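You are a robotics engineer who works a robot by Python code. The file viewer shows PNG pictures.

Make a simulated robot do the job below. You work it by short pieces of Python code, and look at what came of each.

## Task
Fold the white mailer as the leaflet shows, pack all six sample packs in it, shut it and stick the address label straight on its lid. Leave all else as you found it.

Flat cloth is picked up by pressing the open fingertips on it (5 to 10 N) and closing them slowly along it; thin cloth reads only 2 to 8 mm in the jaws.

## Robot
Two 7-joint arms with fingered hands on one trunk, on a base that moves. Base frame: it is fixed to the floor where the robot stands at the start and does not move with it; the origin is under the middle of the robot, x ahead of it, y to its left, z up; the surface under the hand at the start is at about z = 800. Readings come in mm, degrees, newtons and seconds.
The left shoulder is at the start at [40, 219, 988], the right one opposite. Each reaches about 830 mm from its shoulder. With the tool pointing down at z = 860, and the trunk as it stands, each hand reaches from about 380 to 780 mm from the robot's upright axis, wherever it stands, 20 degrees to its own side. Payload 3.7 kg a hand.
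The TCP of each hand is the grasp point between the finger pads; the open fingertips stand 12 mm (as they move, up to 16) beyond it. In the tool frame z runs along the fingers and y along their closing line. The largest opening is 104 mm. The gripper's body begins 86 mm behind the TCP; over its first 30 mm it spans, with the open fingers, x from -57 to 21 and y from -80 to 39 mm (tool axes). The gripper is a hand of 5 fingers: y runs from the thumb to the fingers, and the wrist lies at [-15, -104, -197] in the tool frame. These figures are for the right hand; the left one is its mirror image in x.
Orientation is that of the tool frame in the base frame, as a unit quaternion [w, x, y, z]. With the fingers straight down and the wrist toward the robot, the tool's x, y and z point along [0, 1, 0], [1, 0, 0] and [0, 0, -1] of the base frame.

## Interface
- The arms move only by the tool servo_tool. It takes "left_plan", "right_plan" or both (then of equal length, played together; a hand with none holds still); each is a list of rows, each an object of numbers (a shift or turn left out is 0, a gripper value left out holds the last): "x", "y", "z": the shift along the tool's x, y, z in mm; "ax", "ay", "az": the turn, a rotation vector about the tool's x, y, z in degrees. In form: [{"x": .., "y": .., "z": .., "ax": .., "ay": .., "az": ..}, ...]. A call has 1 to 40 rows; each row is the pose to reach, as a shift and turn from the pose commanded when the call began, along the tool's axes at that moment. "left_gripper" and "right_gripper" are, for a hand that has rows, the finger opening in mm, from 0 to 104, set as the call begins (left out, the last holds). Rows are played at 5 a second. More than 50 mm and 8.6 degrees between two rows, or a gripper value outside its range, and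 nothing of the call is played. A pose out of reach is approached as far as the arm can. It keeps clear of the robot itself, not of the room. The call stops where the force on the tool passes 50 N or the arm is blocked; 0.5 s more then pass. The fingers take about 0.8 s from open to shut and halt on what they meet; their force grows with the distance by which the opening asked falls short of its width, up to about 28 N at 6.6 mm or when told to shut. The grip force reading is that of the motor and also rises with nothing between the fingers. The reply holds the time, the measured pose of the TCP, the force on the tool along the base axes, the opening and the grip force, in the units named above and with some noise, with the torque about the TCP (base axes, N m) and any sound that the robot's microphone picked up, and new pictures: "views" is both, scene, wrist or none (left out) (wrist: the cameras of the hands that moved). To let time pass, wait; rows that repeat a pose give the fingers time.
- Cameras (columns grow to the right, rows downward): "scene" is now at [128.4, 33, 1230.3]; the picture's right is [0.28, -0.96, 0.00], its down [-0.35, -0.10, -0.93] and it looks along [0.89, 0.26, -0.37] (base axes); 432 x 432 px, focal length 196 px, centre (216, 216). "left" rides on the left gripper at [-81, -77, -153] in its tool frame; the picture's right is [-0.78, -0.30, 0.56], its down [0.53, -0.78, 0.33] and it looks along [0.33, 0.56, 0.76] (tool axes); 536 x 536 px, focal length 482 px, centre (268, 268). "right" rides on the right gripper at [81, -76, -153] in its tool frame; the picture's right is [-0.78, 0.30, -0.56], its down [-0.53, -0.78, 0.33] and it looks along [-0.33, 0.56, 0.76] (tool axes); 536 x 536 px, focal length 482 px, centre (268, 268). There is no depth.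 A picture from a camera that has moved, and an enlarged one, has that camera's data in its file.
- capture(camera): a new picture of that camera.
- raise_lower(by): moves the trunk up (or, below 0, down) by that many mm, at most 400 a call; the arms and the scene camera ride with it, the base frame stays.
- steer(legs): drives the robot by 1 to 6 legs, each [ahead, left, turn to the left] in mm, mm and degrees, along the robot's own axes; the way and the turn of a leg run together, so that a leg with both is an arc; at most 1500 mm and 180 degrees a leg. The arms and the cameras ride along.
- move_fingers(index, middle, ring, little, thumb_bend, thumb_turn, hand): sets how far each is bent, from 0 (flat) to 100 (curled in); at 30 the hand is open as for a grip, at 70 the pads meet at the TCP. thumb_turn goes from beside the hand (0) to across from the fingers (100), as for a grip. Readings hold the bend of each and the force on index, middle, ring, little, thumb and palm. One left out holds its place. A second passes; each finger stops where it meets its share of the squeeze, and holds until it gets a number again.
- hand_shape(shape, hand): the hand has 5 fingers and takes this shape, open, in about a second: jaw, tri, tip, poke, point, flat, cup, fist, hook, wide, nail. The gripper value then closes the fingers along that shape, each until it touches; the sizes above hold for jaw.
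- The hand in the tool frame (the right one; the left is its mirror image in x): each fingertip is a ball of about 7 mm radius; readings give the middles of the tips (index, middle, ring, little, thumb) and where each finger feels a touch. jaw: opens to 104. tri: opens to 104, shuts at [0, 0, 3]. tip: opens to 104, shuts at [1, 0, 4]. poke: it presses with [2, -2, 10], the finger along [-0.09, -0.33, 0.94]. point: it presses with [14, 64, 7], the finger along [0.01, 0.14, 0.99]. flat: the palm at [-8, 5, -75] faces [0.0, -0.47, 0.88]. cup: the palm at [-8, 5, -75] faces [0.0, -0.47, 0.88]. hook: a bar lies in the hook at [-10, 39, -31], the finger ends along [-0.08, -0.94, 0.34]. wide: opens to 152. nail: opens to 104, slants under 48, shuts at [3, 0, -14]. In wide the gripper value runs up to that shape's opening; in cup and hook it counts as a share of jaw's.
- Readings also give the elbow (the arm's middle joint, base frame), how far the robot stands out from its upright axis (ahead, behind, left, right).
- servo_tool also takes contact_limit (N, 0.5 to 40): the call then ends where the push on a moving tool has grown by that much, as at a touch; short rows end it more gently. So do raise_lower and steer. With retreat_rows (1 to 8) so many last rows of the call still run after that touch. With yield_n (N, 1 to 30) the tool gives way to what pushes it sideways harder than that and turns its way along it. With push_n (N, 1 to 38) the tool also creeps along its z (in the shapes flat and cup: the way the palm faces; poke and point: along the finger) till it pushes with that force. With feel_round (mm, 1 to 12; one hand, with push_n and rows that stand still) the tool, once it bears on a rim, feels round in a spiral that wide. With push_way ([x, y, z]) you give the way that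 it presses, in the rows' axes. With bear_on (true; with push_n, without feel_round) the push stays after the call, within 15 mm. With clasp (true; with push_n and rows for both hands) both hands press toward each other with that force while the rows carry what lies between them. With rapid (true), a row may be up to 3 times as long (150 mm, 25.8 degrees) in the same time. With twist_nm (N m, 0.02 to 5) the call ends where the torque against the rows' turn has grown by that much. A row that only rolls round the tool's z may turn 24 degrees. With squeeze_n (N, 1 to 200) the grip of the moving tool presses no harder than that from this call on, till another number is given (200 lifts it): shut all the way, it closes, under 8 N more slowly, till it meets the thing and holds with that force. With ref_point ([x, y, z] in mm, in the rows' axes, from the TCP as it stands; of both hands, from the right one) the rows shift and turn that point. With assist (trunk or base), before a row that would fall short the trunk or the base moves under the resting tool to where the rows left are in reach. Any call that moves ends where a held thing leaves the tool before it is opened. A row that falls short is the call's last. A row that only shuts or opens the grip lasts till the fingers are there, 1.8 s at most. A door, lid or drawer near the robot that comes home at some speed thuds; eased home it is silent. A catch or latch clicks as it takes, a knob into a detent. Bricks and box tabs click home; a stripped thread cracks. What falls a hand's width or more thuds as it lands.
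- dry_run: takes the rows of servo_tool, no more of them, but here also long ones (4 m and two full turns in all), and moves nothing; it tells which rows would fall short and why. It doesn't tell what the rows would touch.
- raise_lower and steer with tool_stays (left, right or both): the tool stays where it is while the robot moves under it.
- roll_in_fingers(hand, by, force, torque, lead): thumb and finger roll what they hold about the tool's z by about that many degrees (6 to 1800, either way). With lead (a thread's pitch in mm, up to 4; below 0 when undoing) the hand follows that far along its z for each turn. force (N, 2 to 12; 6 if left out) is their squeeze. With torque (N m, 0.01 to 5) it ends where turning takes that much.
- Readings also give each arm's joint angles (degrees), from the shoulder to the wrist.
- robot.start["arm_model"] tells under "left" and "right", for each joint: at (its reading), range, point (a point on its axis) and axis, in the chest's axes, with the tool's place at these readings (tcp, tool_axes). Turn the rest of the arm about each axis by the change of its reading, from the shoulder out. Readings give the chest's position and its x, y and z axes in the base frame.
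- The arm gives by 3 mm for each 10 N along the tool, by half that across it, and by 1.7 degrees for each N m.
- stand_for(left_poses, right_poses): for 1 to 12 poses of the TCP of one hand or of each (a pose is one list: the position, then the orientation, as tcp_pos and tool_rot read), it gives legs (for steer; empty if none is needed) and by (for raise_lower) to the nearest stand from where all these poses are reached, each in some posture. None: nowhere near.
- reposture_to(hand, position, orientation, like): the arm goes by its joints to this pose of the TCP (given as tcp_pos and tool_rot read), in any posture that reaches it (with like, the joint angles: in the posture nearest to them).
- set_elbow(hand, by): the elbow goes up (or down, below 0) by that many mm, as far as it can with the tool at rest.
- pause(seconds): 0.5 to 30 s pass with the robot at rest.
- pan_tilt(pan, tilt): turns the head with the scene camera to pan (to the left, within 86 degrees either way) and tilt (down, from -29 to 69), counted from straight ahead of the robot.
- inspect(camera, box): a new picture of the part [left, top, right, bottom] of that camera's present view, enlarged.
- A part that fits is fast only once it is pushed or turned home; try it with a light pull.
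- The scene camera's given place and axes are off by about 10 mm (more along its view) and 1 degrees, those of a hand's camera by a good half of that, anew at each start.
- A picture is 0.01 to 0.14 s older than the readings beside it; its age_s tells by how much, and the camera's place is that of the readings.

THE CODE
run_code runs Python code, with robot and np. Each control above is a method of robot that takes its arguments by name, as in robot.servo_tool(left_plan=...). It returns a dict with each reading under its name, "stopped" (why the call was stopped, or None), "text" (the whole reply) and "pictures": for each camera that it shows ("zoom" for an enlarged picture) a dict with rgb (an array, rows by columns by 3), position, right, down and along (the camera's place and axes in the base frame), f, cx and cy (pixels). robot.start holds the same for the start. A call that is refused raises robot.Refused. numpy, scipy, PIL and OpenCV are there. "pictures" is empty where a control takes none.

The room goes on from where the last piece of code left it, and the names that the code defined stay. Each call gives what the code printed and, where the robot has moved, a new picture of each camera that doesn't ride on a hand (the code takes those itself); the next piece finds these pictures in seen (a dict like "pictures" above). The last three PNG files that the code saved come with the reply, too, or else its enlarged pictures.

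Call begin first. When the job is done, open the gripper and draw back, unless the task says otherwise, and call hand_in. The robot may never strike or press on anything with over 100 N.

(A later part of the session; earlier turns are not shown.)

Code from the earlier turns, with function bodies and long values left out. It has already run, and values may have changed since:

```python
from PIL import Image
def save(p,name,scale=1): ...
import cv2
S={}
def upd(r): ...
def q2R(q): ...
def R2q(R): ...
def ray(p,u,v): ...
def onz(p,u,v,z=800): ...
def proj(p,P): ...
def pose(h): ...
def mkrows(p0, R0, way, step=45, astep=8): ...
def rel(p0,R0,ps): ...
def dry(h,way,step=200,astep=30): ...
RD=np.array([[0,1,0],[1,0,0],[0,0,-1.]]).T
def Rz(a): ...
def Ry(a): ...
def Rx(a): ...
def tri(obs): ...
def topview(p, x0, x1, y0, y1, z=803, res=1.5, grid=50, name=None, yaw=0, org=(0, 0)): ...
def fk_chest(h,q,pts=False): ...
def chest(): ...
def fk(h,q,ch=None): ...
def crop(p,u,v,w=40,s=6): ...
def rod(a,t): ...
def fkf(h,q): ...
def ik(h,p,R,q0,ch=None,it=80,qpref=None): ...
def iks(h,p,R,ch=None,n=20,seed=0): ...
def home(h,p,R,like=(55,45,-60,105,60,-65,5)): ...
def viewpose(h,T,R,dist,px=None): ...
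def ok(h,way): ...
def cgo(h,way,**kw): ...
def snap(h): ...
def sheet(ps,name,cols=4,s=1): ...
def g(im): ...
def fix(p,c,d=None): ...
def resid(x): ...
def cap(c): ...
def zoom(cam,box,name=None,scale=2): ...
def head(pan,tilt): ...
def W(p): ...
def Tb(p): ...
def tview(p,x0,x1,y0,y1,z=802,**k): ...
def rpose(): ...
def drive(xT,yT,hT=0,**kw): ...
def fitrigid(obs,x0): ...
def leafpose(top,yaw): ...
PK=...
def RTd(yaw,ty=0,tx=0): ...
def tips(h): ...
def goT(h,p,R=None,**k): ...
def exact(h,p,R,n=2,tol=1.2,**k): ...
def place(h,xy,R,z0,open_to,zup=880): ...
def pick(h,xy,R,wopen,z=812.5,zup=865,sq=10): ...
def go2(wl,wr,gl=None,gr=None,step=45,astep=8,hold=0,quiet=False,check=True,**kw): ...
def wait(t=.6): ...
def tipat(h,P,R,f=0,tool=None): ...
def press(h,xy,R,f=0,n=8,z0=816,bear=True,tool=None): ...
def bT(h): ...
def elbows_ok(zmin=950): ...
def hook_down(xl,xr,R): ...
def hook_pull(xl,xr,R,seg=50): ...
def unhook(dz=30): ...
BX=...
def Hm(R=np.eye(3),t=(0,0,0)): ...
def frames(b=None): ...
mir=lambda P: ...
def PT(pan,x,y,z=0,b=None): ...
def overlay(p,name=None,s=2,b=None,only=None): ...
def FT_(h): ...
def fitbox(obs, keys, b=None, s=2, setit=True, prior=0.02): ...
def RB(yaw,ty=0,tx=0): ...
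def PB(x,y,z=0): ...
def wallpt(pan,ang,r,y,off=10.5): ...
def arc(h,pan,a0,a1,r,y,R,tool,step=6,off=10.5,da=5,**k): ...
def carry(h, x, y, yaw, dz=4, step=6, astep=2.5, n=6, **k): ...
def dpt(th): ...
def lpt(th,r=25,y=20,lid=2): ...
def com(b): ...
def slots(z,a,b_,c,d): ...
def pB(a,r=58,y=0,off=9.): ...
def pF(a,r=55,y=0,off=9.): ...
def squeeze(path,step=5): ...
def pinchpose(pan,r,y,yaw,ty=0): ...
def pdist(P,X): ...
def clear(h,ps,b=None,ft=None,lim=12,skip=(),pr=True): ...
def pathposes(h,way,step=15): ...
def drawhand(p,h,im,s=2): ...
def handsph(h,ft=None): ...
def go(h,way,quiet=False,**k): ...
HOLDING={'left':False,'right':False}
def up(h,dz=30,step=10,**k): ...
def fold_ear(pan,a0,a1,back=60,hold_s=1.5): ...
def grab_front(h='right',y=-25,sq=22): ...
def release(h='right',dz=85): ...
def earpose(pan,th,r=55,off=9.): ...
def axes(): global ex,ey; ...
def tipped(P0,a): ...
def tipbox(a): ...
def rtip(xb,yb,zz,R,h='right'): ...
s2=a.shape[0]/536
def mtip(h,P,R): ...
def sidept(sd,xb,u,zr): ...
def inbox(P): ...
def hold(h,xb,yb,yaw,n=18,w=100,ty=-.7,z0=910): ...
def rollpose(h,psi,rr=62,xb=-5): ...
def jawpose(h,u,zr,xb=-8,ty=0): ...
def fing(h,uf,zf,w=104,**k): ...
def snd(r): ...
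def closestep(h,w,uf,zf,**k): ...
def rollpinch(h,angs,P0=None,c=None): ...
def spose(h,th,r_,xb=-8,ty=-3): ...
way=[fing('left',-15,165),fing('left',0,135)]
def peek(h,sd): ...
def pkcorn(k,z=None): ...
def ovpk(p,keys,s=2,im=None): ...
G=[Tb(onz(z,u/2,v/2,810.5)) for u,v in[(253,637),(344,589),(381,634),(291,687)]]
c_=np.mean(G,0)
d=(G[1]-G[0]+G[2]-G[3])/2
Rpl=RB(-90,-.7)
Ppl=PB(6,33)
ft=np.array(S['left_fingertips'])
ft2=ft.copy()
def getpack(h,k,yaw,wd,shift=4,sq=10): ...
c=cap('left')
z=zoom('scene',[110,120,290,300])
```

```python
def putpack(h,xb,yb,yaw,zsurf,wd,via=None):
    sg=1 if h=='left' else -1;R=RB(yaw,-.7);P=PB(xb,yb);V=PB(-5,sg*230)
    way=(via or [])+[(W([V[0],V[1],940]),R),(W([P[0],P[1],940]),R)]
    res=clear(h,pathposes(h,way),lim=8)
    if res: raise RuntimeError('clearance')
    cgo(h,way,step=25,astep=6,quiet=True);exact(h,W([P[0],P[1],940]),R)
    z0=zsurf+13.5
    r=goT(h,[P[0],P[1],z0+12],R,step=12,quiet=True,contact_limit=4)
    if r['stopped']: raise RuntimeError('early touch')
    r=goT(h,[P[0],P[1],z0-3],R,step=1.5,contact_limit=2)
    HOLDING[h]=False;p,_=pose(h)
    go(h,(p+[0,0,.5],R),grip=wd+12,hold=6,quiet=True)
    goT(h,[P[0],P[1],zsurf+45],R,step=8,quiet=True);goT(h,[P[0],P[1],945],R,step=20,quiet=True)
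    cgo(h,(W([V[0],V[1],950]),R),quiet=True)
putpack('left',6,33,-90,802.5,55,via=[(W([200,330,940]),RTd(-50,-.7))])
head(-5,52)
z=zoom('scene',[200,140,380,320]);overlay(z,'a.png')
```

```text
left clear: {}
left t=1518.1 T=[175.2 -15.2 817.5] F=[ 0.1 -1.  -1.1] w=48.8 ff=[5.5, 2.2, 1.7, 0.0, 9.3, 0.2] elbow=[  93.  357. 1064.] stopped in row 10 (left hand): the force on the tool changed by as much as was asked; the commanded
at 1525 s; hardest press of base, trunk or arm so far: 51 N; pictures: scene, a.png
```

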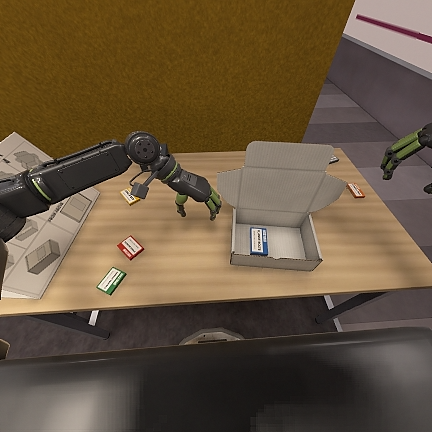

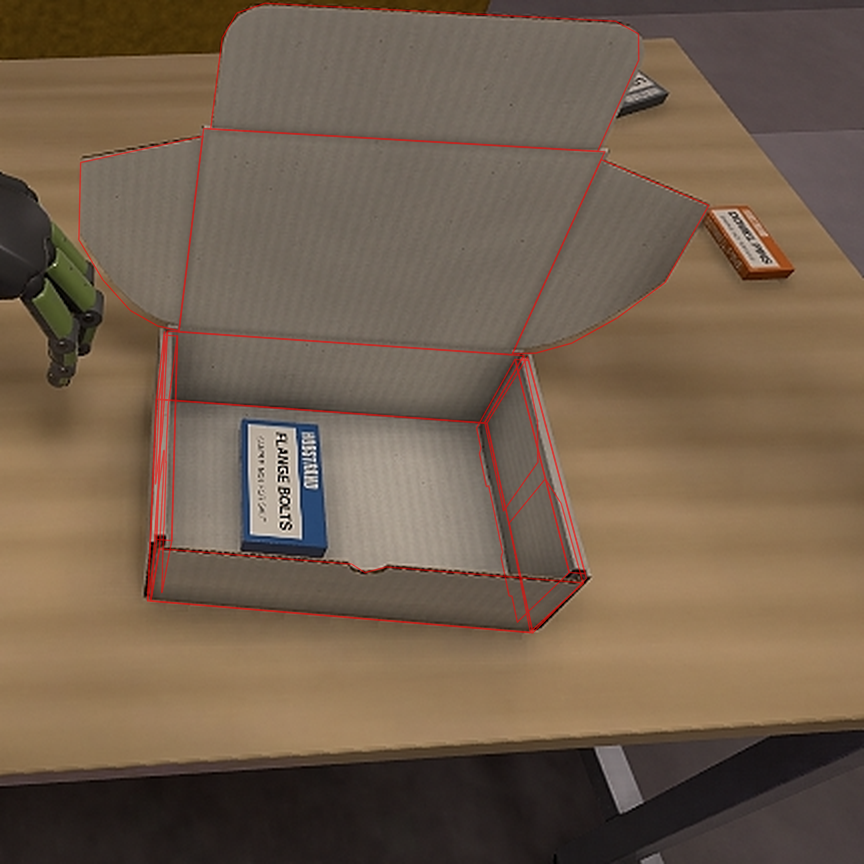

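```python
getpack('left','red',-45.5,54.5)
assert 45<S['left_width']<58
putpack('left',6,33,-90,819.5,54.5)
z=zoom('scene',[200,140,380,320]);a=overlay(z,s=1.7)
getpack('left','green',PK['green'][2]-90,49)
assert 40<S['left_width']<53
putpack('left',6,33,-90,830.5,49)
z=zoom('scene',[200,140,380,320]);sheet([a,overlay(z,s=1.7)],'a.png')
```

```text
left t=1533.5 T=[179.4 411.5 812.6] F=[ 0.2 -0.5 -0.6] w=49.5 ff=[5.4, 2.7, 1.6, 0.0, 9.6, 0.0] elbow=[ -94.  671. 1121.] 
[5.4, 2.7, 1.6, 0.0, 9.6, 0.0]
left t=1536.8 T=[179.  410.9 928.4] F=[ 0.3  0.  -0.2] w=49.4 ff=[5.5, 2.7, 1.6, 0.0, 9.7, 0.0] elbow=[-114.  683. 1153.] 
left clear: {}
left t=1548.9 T=[174.3 -16.3 833.6] F=[-0.5  0.5  0.5] w=49.3 ff=[4.9, 3.2, 2.0, 0.0, 9.8, 0.1] elbow=[  94.  358. 1071.] stopped in row 10 (left hand): the force on the tool changed by as much as was asked; the commanded 
left t=1564.1 T=[ 68.7 450.  814.8] F=[ 1.2  0.2 -0.1] w=43.9 ff=[5.0, 3.0, 2.0, 0.1, 9.9, 0.0] elbow=[-102.  673. 1116.] 
[5.0, 3.0, 2.0, 0.1, 9.9, 0.0]
left t=1567.6 T=[ 69.7 449.7 929. ] F=[ 0.1  0.  -0.9] w=43.6 ff=[4.8, 3.4, 1.1, 0.1, 9.3, 0.1] elbow=[-120.  683. 1145.] 
left clear: {}
left t=1580.2 T=[175.5 -14.5 843.6] F=[0.2 0.7 1.1] w=43.8 ff=[4.4, 3.9, 2.0, 0.1, 10.4, 0.1] elbow=[  93.  361. 1072.] stopped in row 9 (left hand): the force on the tool changed by as much as was asked; the commanded p
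at 1586 s; hardest press of base, trunk or arm so far: 51 N; pictures: scene, a.png
```

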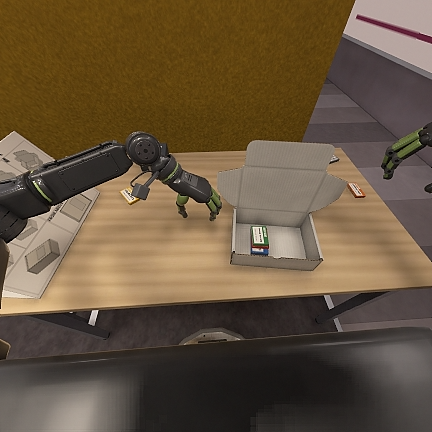

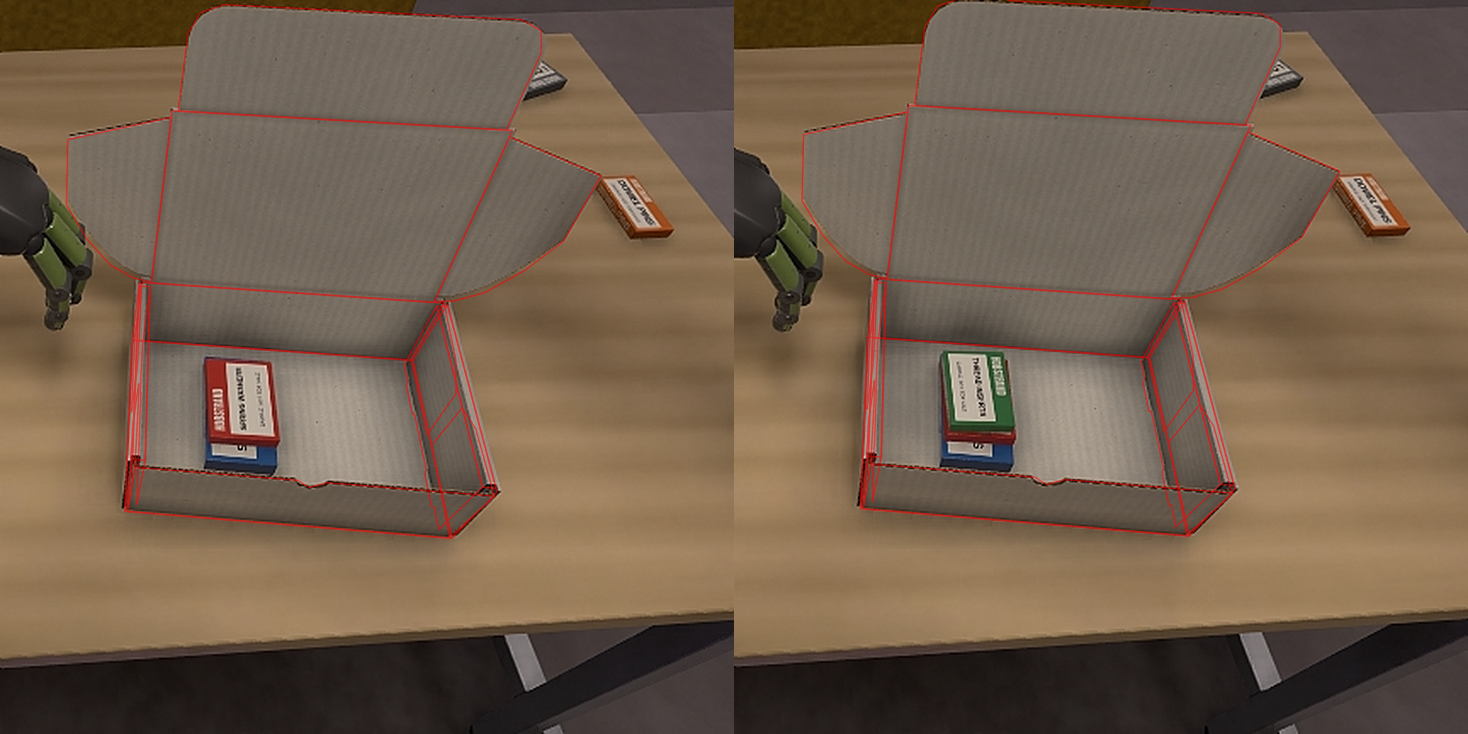

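```python
cgo('left',(W([180,330,980]),RTd(-52,-.7)),quiet=True)
p,R=pose('right');cgo('right',(W(Tb(p)+[-30,-40,0]),R),quiet=True)
drive(-195,180)
R=RTd(-52,-.7);x,y=PK['yel'][:2]
print(ok('left',[(W([x,y,930]),R),(W([x,y,812]),R),(W([x,y,940]),R),(W([200,330,940]),RTd(-60)),(W([Ppl[0],Ppl[1]+200,940]),Rpl),(W([Ppl[0],Ppl[1],940]),Rpl),(W([Ppl[0],Ppl[1],850]),Rpl)]))
```

```text
robot T [-192.7  182.8] 0.4 None [495.0, 332.0, 565.0, 597.0]
True
at 1590 s; hardest press of base, trunk or arm so far: 51 N; pictures: scene
```

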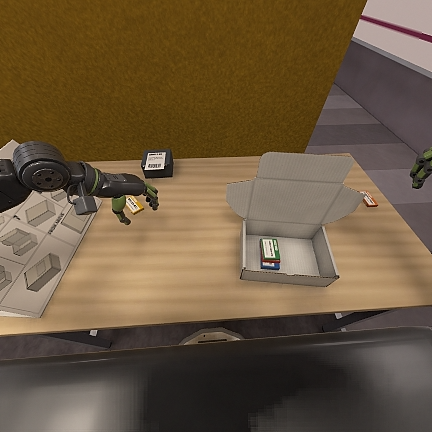

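```python
getpack('left','yel',-52,43)
assert 35<S['left_width']<47
LC1=cap('left');LS1=zoom('scene',[130,135,190,195])
putpack('left',6,33,-90,841.5,43,via=[(W([200,330,940]),RTd(-60,-.7))])
z=zoom('scene',[200,140,380,320]);overlay(z,'a.png');save(LS1,'b.png');save(LC1,'c.png')
```

```text
left t=1597.4 T=[420.8 462.7 813.5] F=[-0.6 -0.8 -0.5] w=38.0 ff=[5.4, 3.5, 1.3, 0.0, 10.2, 0.0] elbow=[  83.  586. 1070.] 
[5.4, 3.5, 1.3, 0.0, 10.2, 0.0]
left t=1600.9 T=[419.9 463.6 931. ] F=[-1.1 -1.1 -0.9] w=37.7 ff=[4.5, 3.4, 1.8, 0.0, 9.8, 0.0] elbow=[  76.  613. 1121.] 
left clear: {}
left t=1614.3 T=[176.4 -16.6 856.6] F=[ 0.2 -0.8  1.1] w=39.1 ff=[4.5, 3.6, 1.6, 0.1, 9.9, 0.0] elbow=[ 142.  378. 1066.] stopped in row 10 (left hand): the force on the tool changed by as much as was asked; the commanded
at 1620 s; hardest press of base, trunk or arm so far: 51 N; pictures: scene, a.png, b.png, c.png
```

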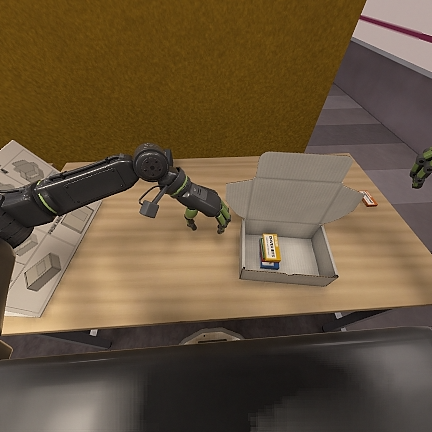

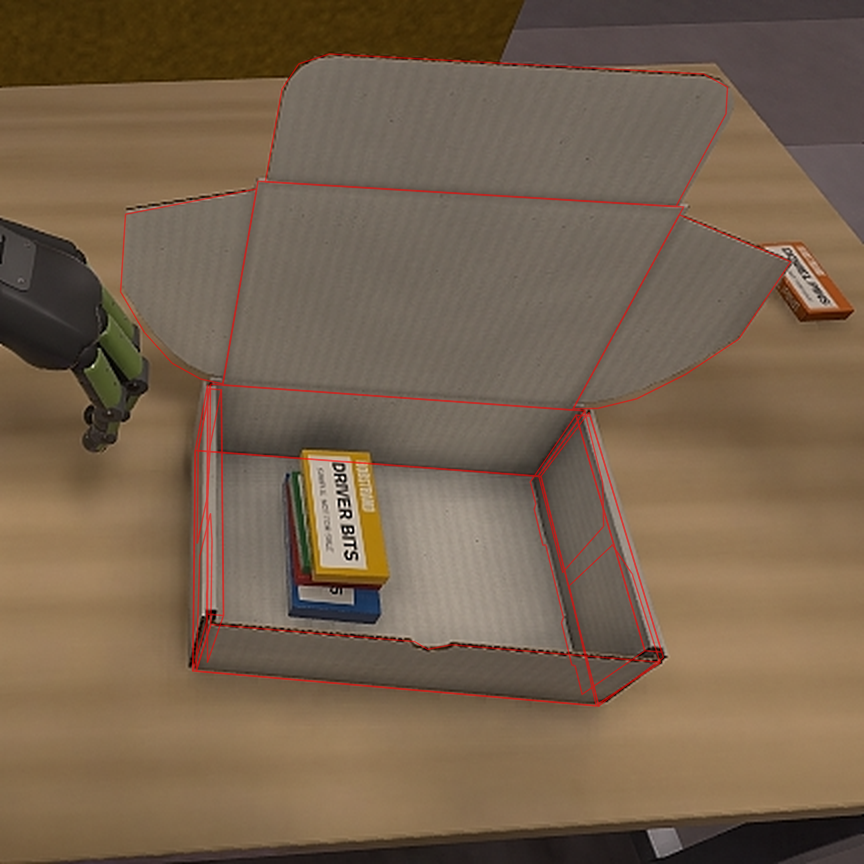

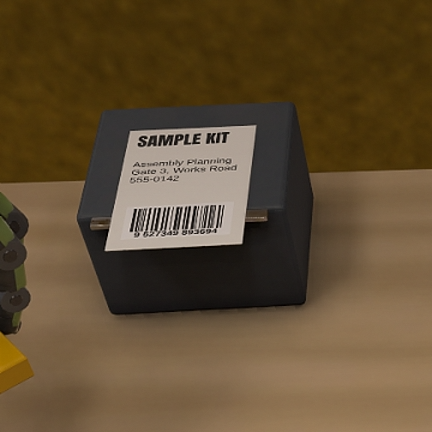

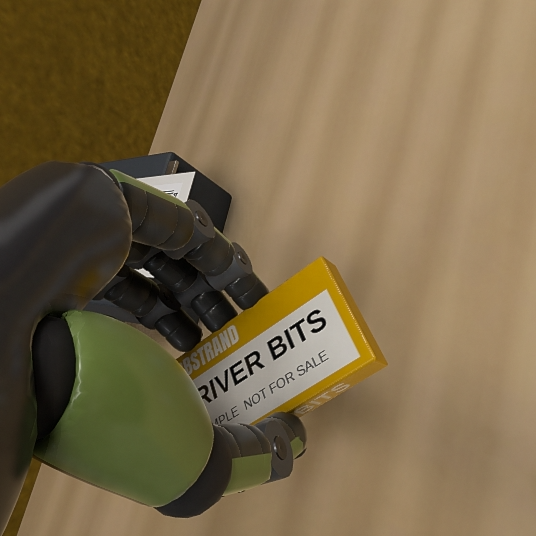

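```python
def relpose(ahead,left,zz,yaw):
    x,y,hd=rpose();return (np.array([x,y,0])+Rz(hd)@np.array([ahead,left,0])+[0,0,zz],Rz(hd+yaw)@RD)
cgo('left',[(W([150,250,1050]),RTd(-70)),relpose(300,330,1120,-60)],quiet=True)
cgo('right',relpose(300,-330,1120,60),quiet=True)
print(bT('left'),bT('right'),S['stands out'])
drive(-270,-270)
head(-15,42)
z=zoom('scene',[170,130,290,250]);save(ovpk(z,['black','orange']),'a.png')
R=RTd(19,-.7);x,y=PK['black'][:2]
print(robot.stand_for(right_poses=[list(map(float,W([x,y,zz])))+R2q(R) for zz in(812,900)]))
```

```text
left t=1624.6 T=[ 100.3  514.4 1115.8] F=[ 0.6 -0.3  0.3] w=54.8 ff=[0.1, 0.1, 0.1, 0.0, 0.0, 0.1] elbow=[-185.  719. 1192.]  right t=1624.6 T=[ 106.8 -142.9 1121.4] F=[-0.2 -0.2  0.3] w=54.4 ff=[0.1, 0.0, 0.1, 0.1, 0.0, 0.1] elbow=[-170. -355. 1194.]  [367.0, 333.0, 602.0, 601.0]
robot T [-268.8 -288.1] 0.3 None [367.0, 333.0, 601.0, 602.0]
{'stopped': None, 'text': 'legs: [[300.0, 75.0, 0.0]]\nby: 0.0', 'legs': [[300.0, 75.0, 0.0]], 'by': 0.0, 'pictures': {}}
at 1629 s; hardest press of base, trunk or arm so far: 51 N; pictures: scene, a.png
```

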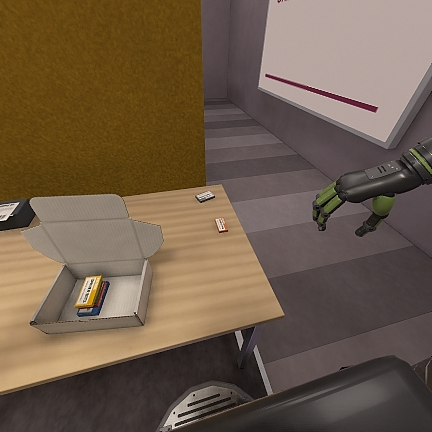

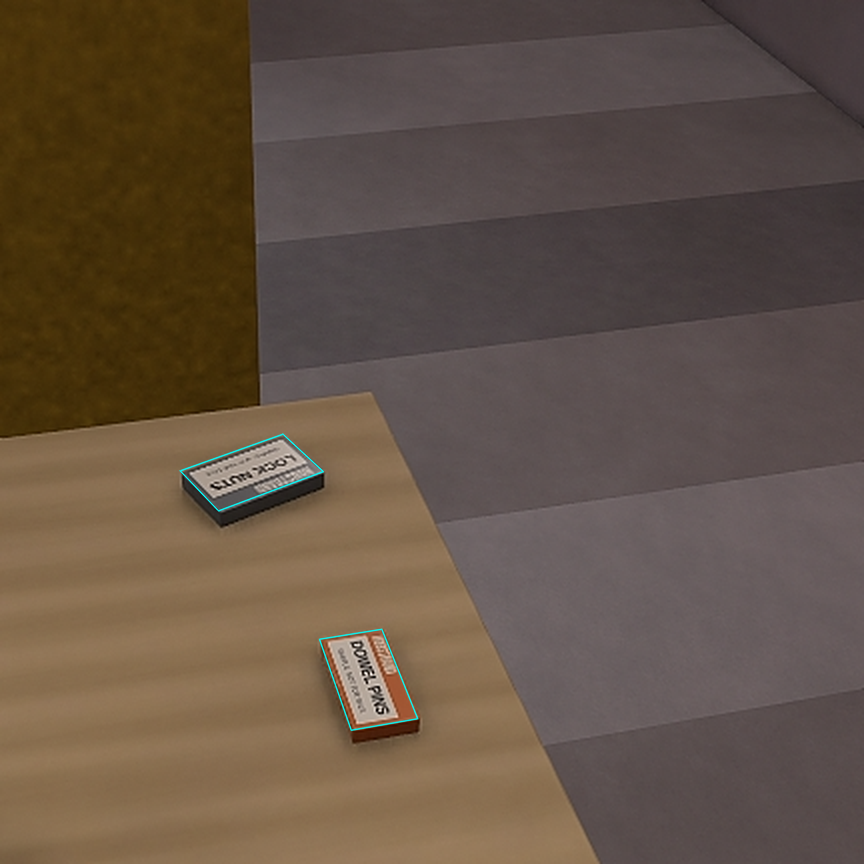

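```python
sc=cap('scene')
for uv in[(390,225),(300,150),(345,187),(430,262)]: print(Tb(onz(sc,*uv,0)).round())
x,y,hd=rpose()
p,R=relpose(330,-400,1020,125);R=Rz(hd+125)@Ry(-25)@RD
if ok('right',(p,R)):
    go('right',(p,R),quiet=True);c=cap('right');im=np.array(Image.fromarray(c['rgb']).resize((1072,1072)))
    for rr,col in((150,(255,0,0)),(200,(0,255,0)),(250,(0,0,255))):
        pts=[np.array([x+rr*np.cos(a),y+rr*np.sin(a),790]) for a in np.linspace(0,2*np.pi,60)]
        uv=np.array([proj(c,q)*2 for q in pts if (q-c['position'])@c['along']>50]);
        for q in uv: cv2.circle(im,tuple(int(v) for v in q),2,col,-1)
    save(im,'a.png')
```

```text
[  789. -2383.     0.]
[ 2643. -2484.     0.]
[ 1492. -2429.     0.]
[  342. -2321.     0.]
at 1632 s; hardest press of base, trunk or arm so far: 51 N; pictures: scene, a.png
```

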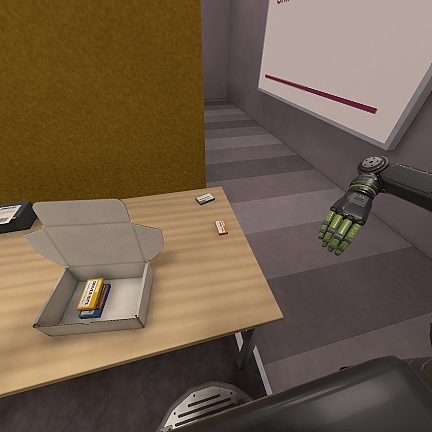

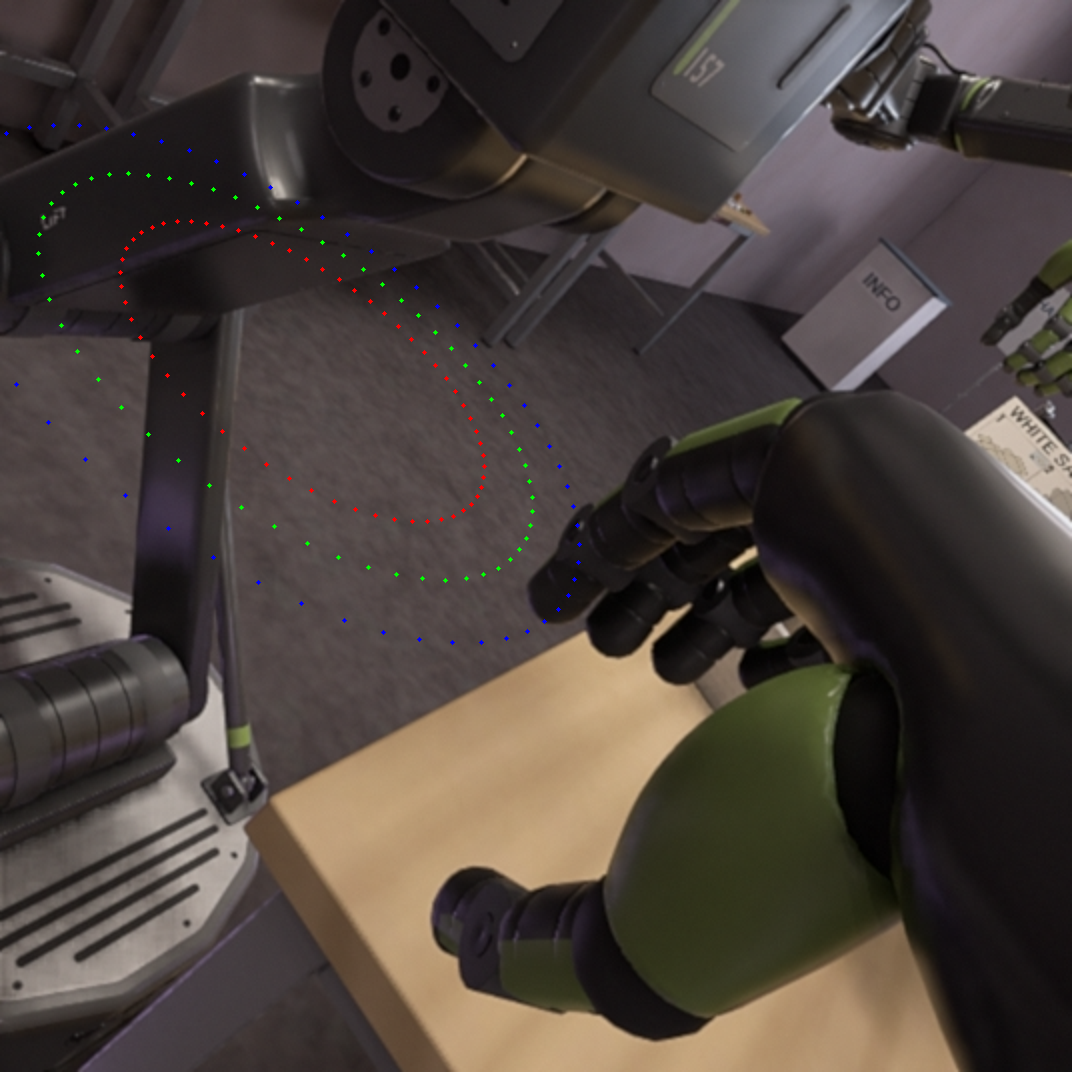

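```python
cA=c
p,R=relpose(430,-330,1000,140);R=Rz(hd+140)@Ry(-30)@RD
if ok('right',(p,R)):
    go('right',(p,R),quiet=True);cB=cap('right');im=np.array(Image.fromarray(cB['rgb']).resize((1072,1072)))
    for (u,v),col in(((707,218),(255,0,0)),((525,158),(0,255,0)),((252,75),(0,255,255))):
        d=cA['along']+cA['right']*(u/2-268)/482+cA['down']*(v/2-268)/482
        for t in np.arange(150,1000,25):
            q=proj(cB,cA['position']+d*t)*2;cv2.circle(im,(int(q[0]),int(q[1])),2,col,-1)
    save(im,'a.png')
```

```text
NO: right hand would fall short: row 1 (row 1: joint 5, 6 at its end (1 is at the shoulder); short by 61.0 mm and 8.0 degrees; no clear posture reaches the last pose from here; it does with the base 100.0 mm ahead and 0.0 to the left; it does with the tool turned by [-11.0, -11.0, 0.0] degrees about the base axes; with assist the robot looks for a place from which the rows are in reach)
at 1632 s; hardest press of base, trunk or arm so far: 51 N; pictures: scene
```

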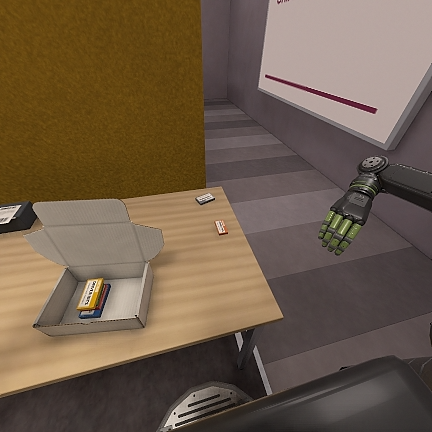

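```python
x,y,hd=rpose();o=Rz(-hd)@(cA['position']-[x,y,0])
def ray_(u,v): return Rz(-hd)@(cA['along']+cA['right']*(u/2-268)/482+cA['down']*(v/2-268)/482)
M=np.diag([1,-1,1.]);d1=ray_(525,158);d2=M@ray_(707,218);o2=M@o
t,res,_,_=np.linalg.lstsq(np.c_[d1,-d2],o2-o,rcond=None);print(o,o+d1*t[0],o2+d2*t[1],S['chest position'])
d1=ray_(252,75);d2=M@ray_(450,248);t,res,_,_=np.linalg.lstsq(np.c_[d1,-d2],o2-o,rcond=None);print(o+d1*t[0],o2+d2*t[1])
for yy in(0,-40):
  for uv in[(240,310),(235,735),(200,700)]:
    d=ray_(*uv);print(yy,uv,(o+d*(yy-o[1])/d[1]).round())
```

```text
[ 336.8 -565.4 1130.8] [ 100.1 -134.4 1032.9] [  97.1 -134.4 1040.4] [24.4, -196.4, 1192.5]
[ -75.5 -122.1  946.2] [ -41.9 -117.5  882.2]
0 (240, 310) [-86.   0. 762.]
0 (235, 735) [144.   0. 496.]
0 (200, 700) [ 99.   0. 485.]
-40 (240, 310) [-56. -40. 788.]
-40 (235, 735) [157. -40. 541.]
-40 (200, 700) [116. -40. 531.]
at 1632 s; hardest press of base, trunk or arm so far: 51 N; pictures: none, as the robot has not moved
```

```python
cgo('right',relpose(280,-380,1120,55),quiet=True)
drive(-230,-175,25)
drive(-125,-172,25)
R=RTd(19,-.7);x,y=PK['black'][:2]
print(ok('right',[(W([x-100,y,1000]),R),(W([x,y,930]),R),(W([x,y,812]),R)]),bT('right'),bT('left'))
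```

```text
robot T [-229.9 -169. ] 25.4 None [365.0, 327.0, 600.0, 591.0]
robot T [-121.  -172.5] 25.2 None [366.0, 326.0, 600.0, 591.0]
True right t=1638.7 T=[ 296.3 -401.4 1122.4] F=[-0.3 -0.4  0.3] w=54.4 ff=[0.1, 0.0, 0.0, 0.1, 0.1, 0.0] elbow=[  97. -662. 1166.]  left t=1638.7 T=[   3.8  248.8 1115.3] F=[ 0.  -0.5 -0.5] w=54.8 ff=[0.0, 0.0, 0.1, 0.0, 0.0, 0.0] elbow=[-340.  315. 1192.]
at 1639 s; hardest press of base, trunk or arm so far: 51 N; pictures: scene
```

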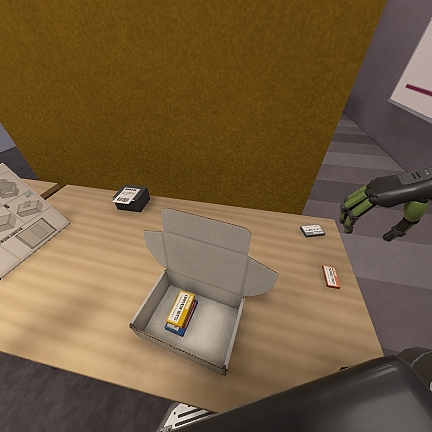

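```python
z=zoom('scene',[280,200,360,300]);save(ovpk(z,['black','orange']),'b.png')
getpack('right','black',19,54)
c=cap('right');save(c,'a.png')
R=RB(0,-.7);P=PB(10,-40);V=PB(-5,-230)
for yaw in(0,20,90):
    R=RB(yaw,-.7)
    print(yaw,ok('right',[(W([300,-420,950]),RTd(30)),(W([V[0],V[1],940]),R),(W([P[0],P[1],940]),R),(W([P[0],P[1],816]),R)]))
```

```text
right t=1648.0 T=[ 612.7 -440.4  813.3] F=[-0.3 -0.1  0.6] w=50.0 ff=[4.8, 3.4, 1.2, 0.0, 9.5, 0.0] elbow=[ 259. -544. 1143.] 
[4.8, 3.4, 1.2, 0.0, 9.5, 0.0]
right t=1651.4 T=[ 612.9 -438.3  928.8] F=[ 0.2  1.  -0.3] w=50.1 ff=[4.7, 3.4, 1.9, 0.1, 10.0, 0.0] elbow=[ 241. -569. 1189.] 
NO: right hand would fall short: row 3, 4, 5, 6 (row 3: joint 4 at its end (1 is at the shoulder); short by 96.0 mm and 16.0 degrees; another posture of the arm reaches the last pose; with assist the robot looks for a place from which the rows are in reach)
0 False
NO: right hand would fall short: row 3, 4, 5, 6 (row 3: joint 4 at its end (1 is at the shoulder); short by 93.0 mm and 7.0 degrees; another posture of the arm reaches the last pose; with assist the robot looks for a place from which the rows are in reach)
20 False
NO: right hand would fall short: row 3, 4, 5, 6 (row 3: joint 4 at its end (1 is at the shoulder); short by 72.0 mm and 16.0 degrees; another posture of the arm reaches the last pose; with assist the robot looks for a place from which the rows are in reach)
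90 False
at 1651 s; hardest press of base, trunk or arm so far: 51 N; pictures: scene, b.png, a.png
```

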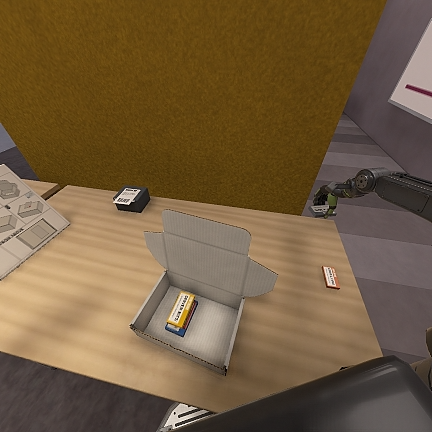

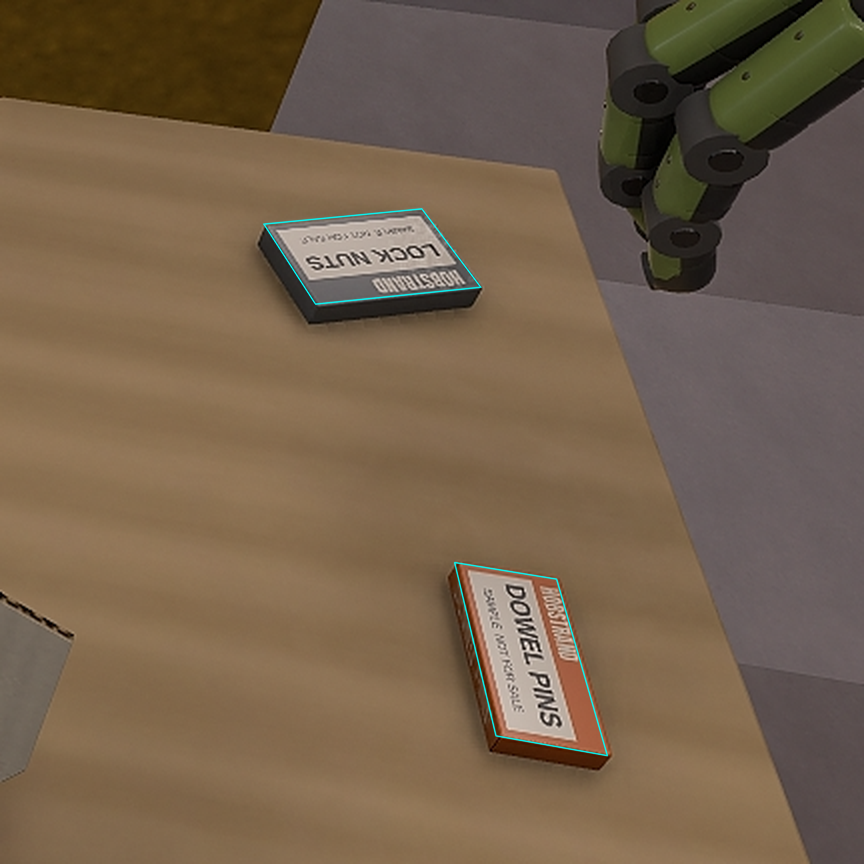

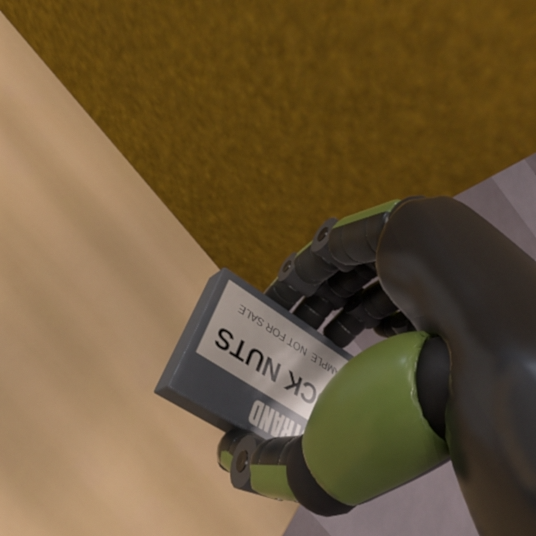

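```python
cgo('right',(W([350,-400,950]),RTd(25,-.7)),step=25,quiet=True)
drive(-250,-150,0,tool_stays='right')
print(bT('right'),bT('left'))
R=RB(3,-.7);P=PB(10,-40);V=PB(-5,-230)
print(ok('right',[(W([200,-380,950]),RTd(20)),(W([V[0],V[1],940]),R),(W([P[0],P[1],940]),R),(W([P[0],P[1],816]),R)]))
clear('right',[(W([P[0],P[1],817]),R),(W([P[0],P[1],940]),R)],lim=25,skip=('base','table'))
head(0,55)
z=zoom('scene',[100,130,280,310]);overlay(z,'a.png')
```

```text
robot T [-254.8 -157.7] -0.8 None [676.0, 321.0, 600.0, 517.0]
right t=1661.1 T=[ 349.2 -409.2  952. ] F=[-0.4 -0.3 -0.6] w=50.1 ff=[5.0, 3.2, 1.8, 0.0, 9.9, 0.0] elbow=[  -2. -602. 1200.]  left t=1661.1 T=[  47.5  171.5 1114.7] F=[-0.   0.1 -0.1] w=54.8 ff=[0.0, 0.0, 0.0, 0.0, 0.1, 0.0] elbow=[-235.  381. 1193.] 
True
right clear: {'f1-B': (10, 0), 'f2-B': (13, 0), 'f3-B': (17, 0), 'palm-iR': (17, 0), 'f0-B': (18, 0), 'palm-tR': (18, 0), 'f1-lid': (20, 0), 'f3-iR': (20, 0), 'f3tip-B': (21, 0), 'f2-lid': (21, 0), 'f3-tR': (21, 0), 'f3tip-iR': (24, 0)}
at 1662 s; hardest press of base, trunk or arm so far: 51 N; pictures: scene, a.png
```

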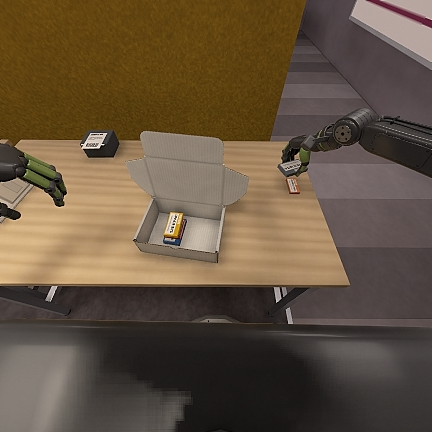

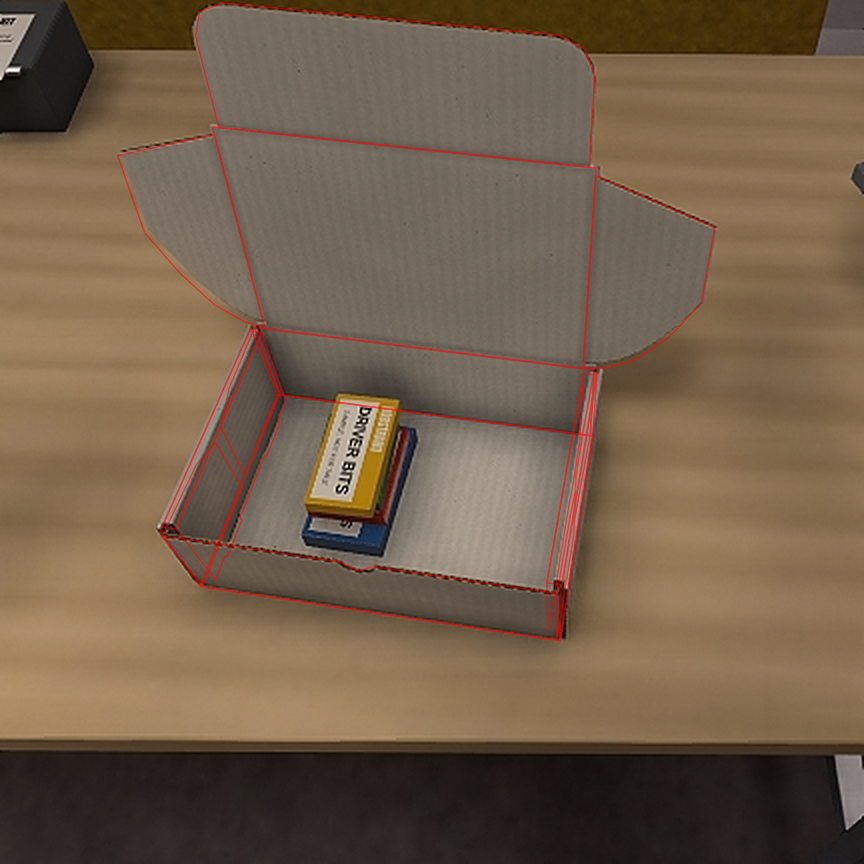

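```python
print(inbox(Tb(onz(z,383/2,553/2,803.5))),inbox(Tb(onz(z,417/2,430/2,819.5))))
putpack('right',2,-42,0,803,54,via=[(W([200,-380,950]),RTd(15,-.7))])
z=zoom('scene',[100,130,280,310]);a=overlay(z,s=1.7)
cgo('right',(W([220,-420,950]),RTd(0,-.7)),quiet=True)
getpack('right','orange',0,78.5,shift=2)
z=zoom('scene',[200,100,380,280]);sheet([a,overlay(z,s=1.7)],'a.png')
```

```text
[-38.5   7.4   1. ] [55.6  4.2 17. ]
right clear: {}
right t=1676.5 T=[159.  -87.2 816.1] F=[ 0.1 -1.   0.3] w=48.5 ff=[4.5, 3.5, 1.5, 0.1, 9.3, 0.0] elbow=[  85. -367. 1098.] stopped in row 11 (right hand): the force on the tool changed by as much as was asked; the commanded
right t=1693.2 T=[ 398.3 -464.7  812.9] F=[-0.9  0.6 -0.9] w=78.0 ff=[4.2, 2.9, 1.7, 0.0, 9.0, 0.0] elbow=[  34. -561. 1125.] 
[4.2, 2.9, 1.7, 0.0, 9.0, 0.0]
right t=1696.7 T=[ 400.9 -467.9  930.4] F=[ 0.2 -0.8 -0.5] w=77.4 ff=[4.3, 3.4, 1.3, 0.0, 9.0, 0.0] elbow=[  19. -584. 1177.]
at 1697 s; hardest press of base, trunk or arm so far: 51 N; pictures: scene, a.png
```

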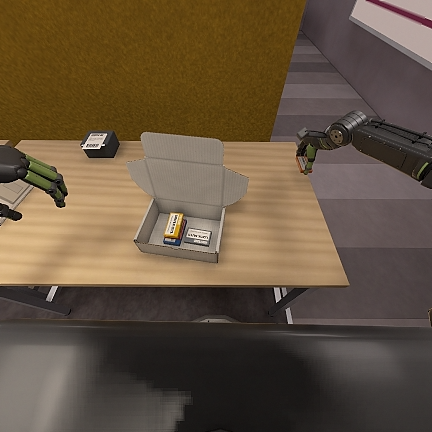

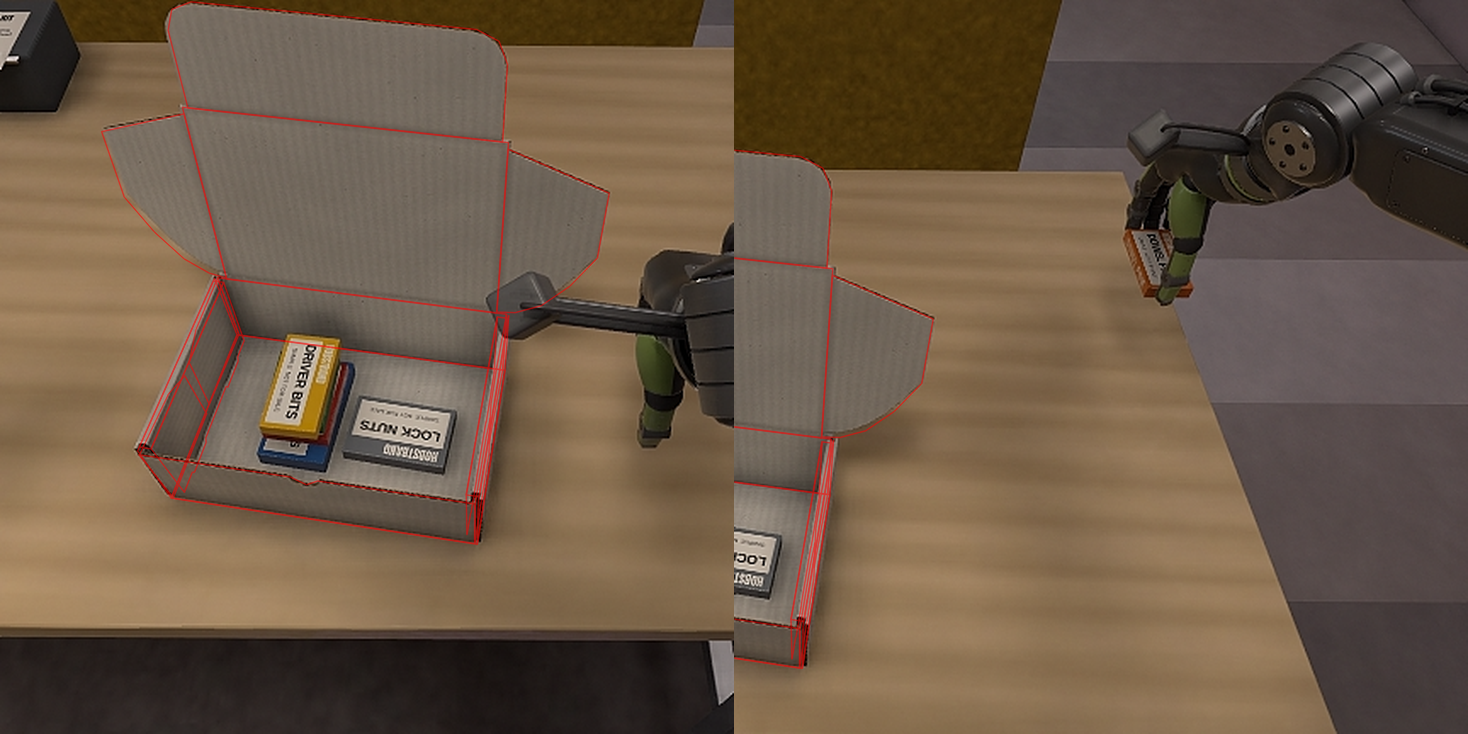

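```python
ft=np.array(S['right_fingertips']);ft[:4,1]+=5;ft[4,1]-=5
for yaw,xb in((0,0),(0,-4),(10,-3)):
    P=PB(xb,-43);print(yaw,xb);clear('right',[(W([P[0],P[1],831]),RB(yaw,-.7))],ft=ft,lim=16,skip=('base','table'))
putpack('right',-3,-43,0,817,76,via=[(W([200,-400,950]),RTd(0,-.7))])
z=zoom('scene',[100,130,280,310]);overlay(z,'a.png')
```

```text
0 0
right clear: {'f1-B': (13, 0), 'f3-iR': (16, 0)}
0 -4
right clear: {'f3-iR': (16, 0)}
10 -3
right clear: {'f1-B': (16, 0)}
right clear: {}
right t=1710.1 T=[155.9 -88.5 830.8] F=[0.2 0.5 1. ] w=78.3 ff=[4.7, 3.1, 1.7, 0.0, 9.2, 0.1] elbow=[  86. -370. 1104.] stopped in row 10 (right hand): the force on the tool changed by as much as was asked; the commanded
at 1717 s; hardest press of base, trunk or arm so far: 51 N; pictures: scene, a.png
```

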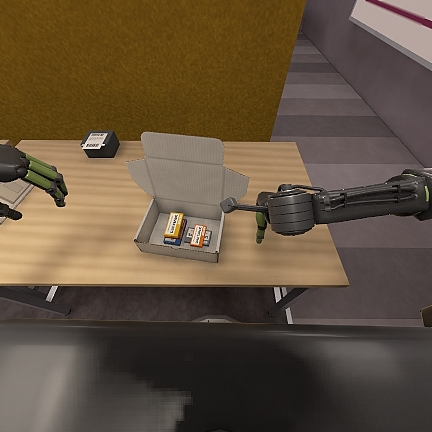

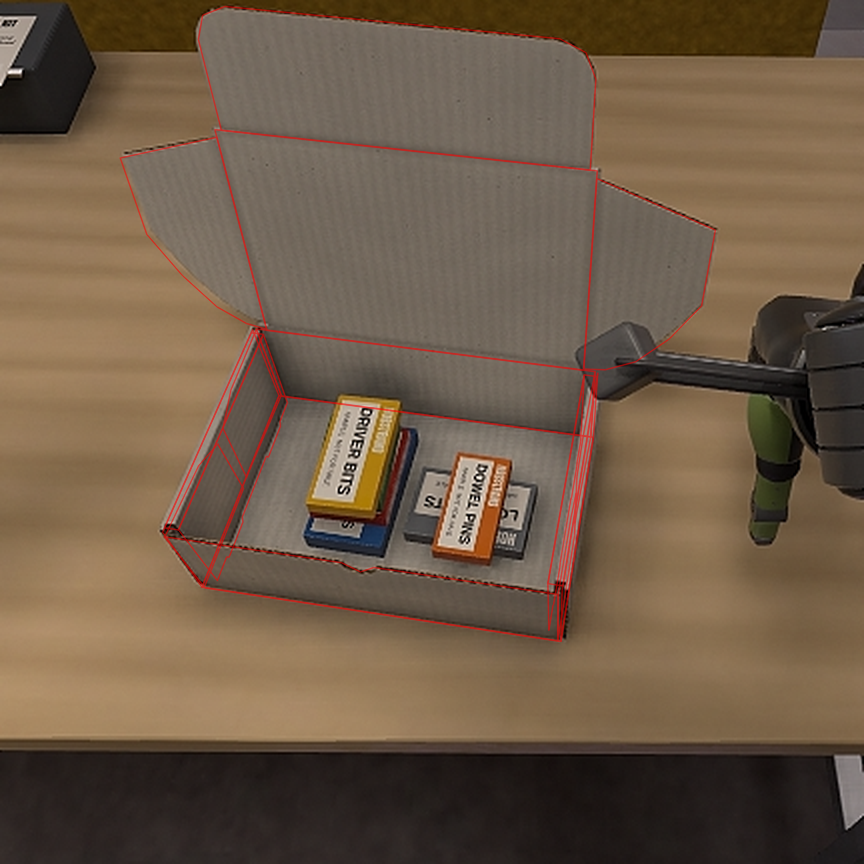

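```python
fitbox([(z,'F',79.5,-122,169,537),(z,'F',79.5,122,560,592),(z,'lid',158,114,218,129),(z,'lid',158,-114,599,170),(z,'dL',72,-127,121,156),(z,'dR',72,127,717,229),(z,'B',79.5,122,258,327)],['x','y','yaw','lid','dL','dR']);axes()
def tuckpose(th,rot,r=48,y=0):
    b=dict(BX,tuck=th);lean=90-BX['B']-BX['lid']
    return (W(PT('tuck',r,y,-1.5,b)),RB(0,lean-rot)),b
for h in('left','right'):
    ps=[tuckpose(a,np.interp(a,[0,60,110],[0,60,85])) for a in np.linspace(0,110,12)]
    p0,R0=ps[0][0]
    ft=np.array([[6,7,4],[-11,7,4],[-27,8,0],[-42,10,-12],[0,-8,3.]])*[1 if h=='right' else -1,1,1]
    clear(h,[p[0] for p in ps],b=[p[1] for p in ps],ft=ft,skip=('tuck',),lim=20)
    print(h,ok(h,[(p0+[0,0,70],R0)]+[p[0] for p in ps]))
```

```text
{'x': 165.6, 'y': -48.2, 'yaw': -8.4, 'lid': -7.4, 'dL': -4.6, 'dR': 0.7} res mm [1.4 0.6 0.6 0.4 1.1 0.1 0.6]
left clear: {}
left True
right clear: {}
NO: right hand would fall short: row 11, 12, 13, 14 (row 11: joint 2, 6 at its end (1 is at the shoulder); short by 3.0 mm and 2.0 degrees; another posture of the arm reaches the last pose; with assist the robot looks for a place from which the rows are in reach)
right False
at 1717 s; hardest press of base, trunk or arm so far: 51 N; pictures: scene
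```

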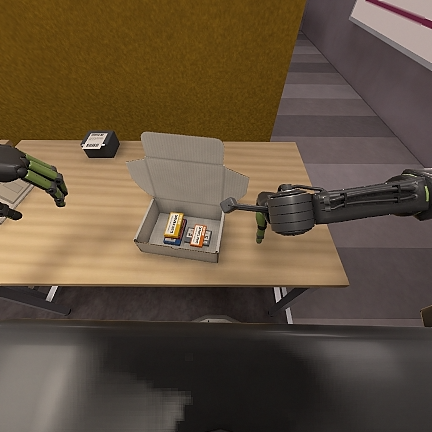

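```python
Rv=RB(62,-25);pv=viewpose('right',W(PB(50,0,170)),Rv,480)
print(Tb(pv));clear('right',pathposes('right',(pv,Rv)))
cgo('right',(pv,Rv),quiet=True)
ps=[tuckpose(a,np.interp(a,[0,60,110],[0,60,85])) for a in np.linspace(0,110,12)]
p0,R0=ps[0][0]
way=[(W([130,60,1180]),RTd(-20)),(p0+[0,0,70],R0)]
clear('left',pathposes('left',way));cgo('left',way,grip=48,quiet=True);exact('left',p0+[0,0,70],R0)
q=S['left_joint angles']
for (p,R),b in ps[::2]+ps[-1:]:
    q,e,m,el=ik('left',p,R,q);print(np.round(q),round(m),Tb(el).round())
c=cap('right');z=zoom('scene',[100,90,280,270]);sheet([overlay(z,s=1.7),overlay(c,s=s2)],'a.png')
```

```text
[  75.6 -311.7 1090.1]
right clear: {}
NO: right hand would fall short: row 1, 2, 3 (row 1: joint 4 at its end (1 is at the shoulder); short by 25.0 mm and 10.0 degrees; the last pose is in reach with the trunk moved by -50.0 mm; with assist the robot looks for a place from which the rows are in reach)
Traceback (most recent call last):
  File "code177", line 4, in <module>
    cgo('right',(pv,Rv),quiet=True)
    ~~~^^^^^^^^^^^^^^^^^^^^^^^^^^^^
  File "code15", line 17, in cgo
    raise RuntimeError('not reachable')
RuntimeError: not reachable
at 1717 s; hardest press of base, trunk or arm so far: 51 N; pictures: scene
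```

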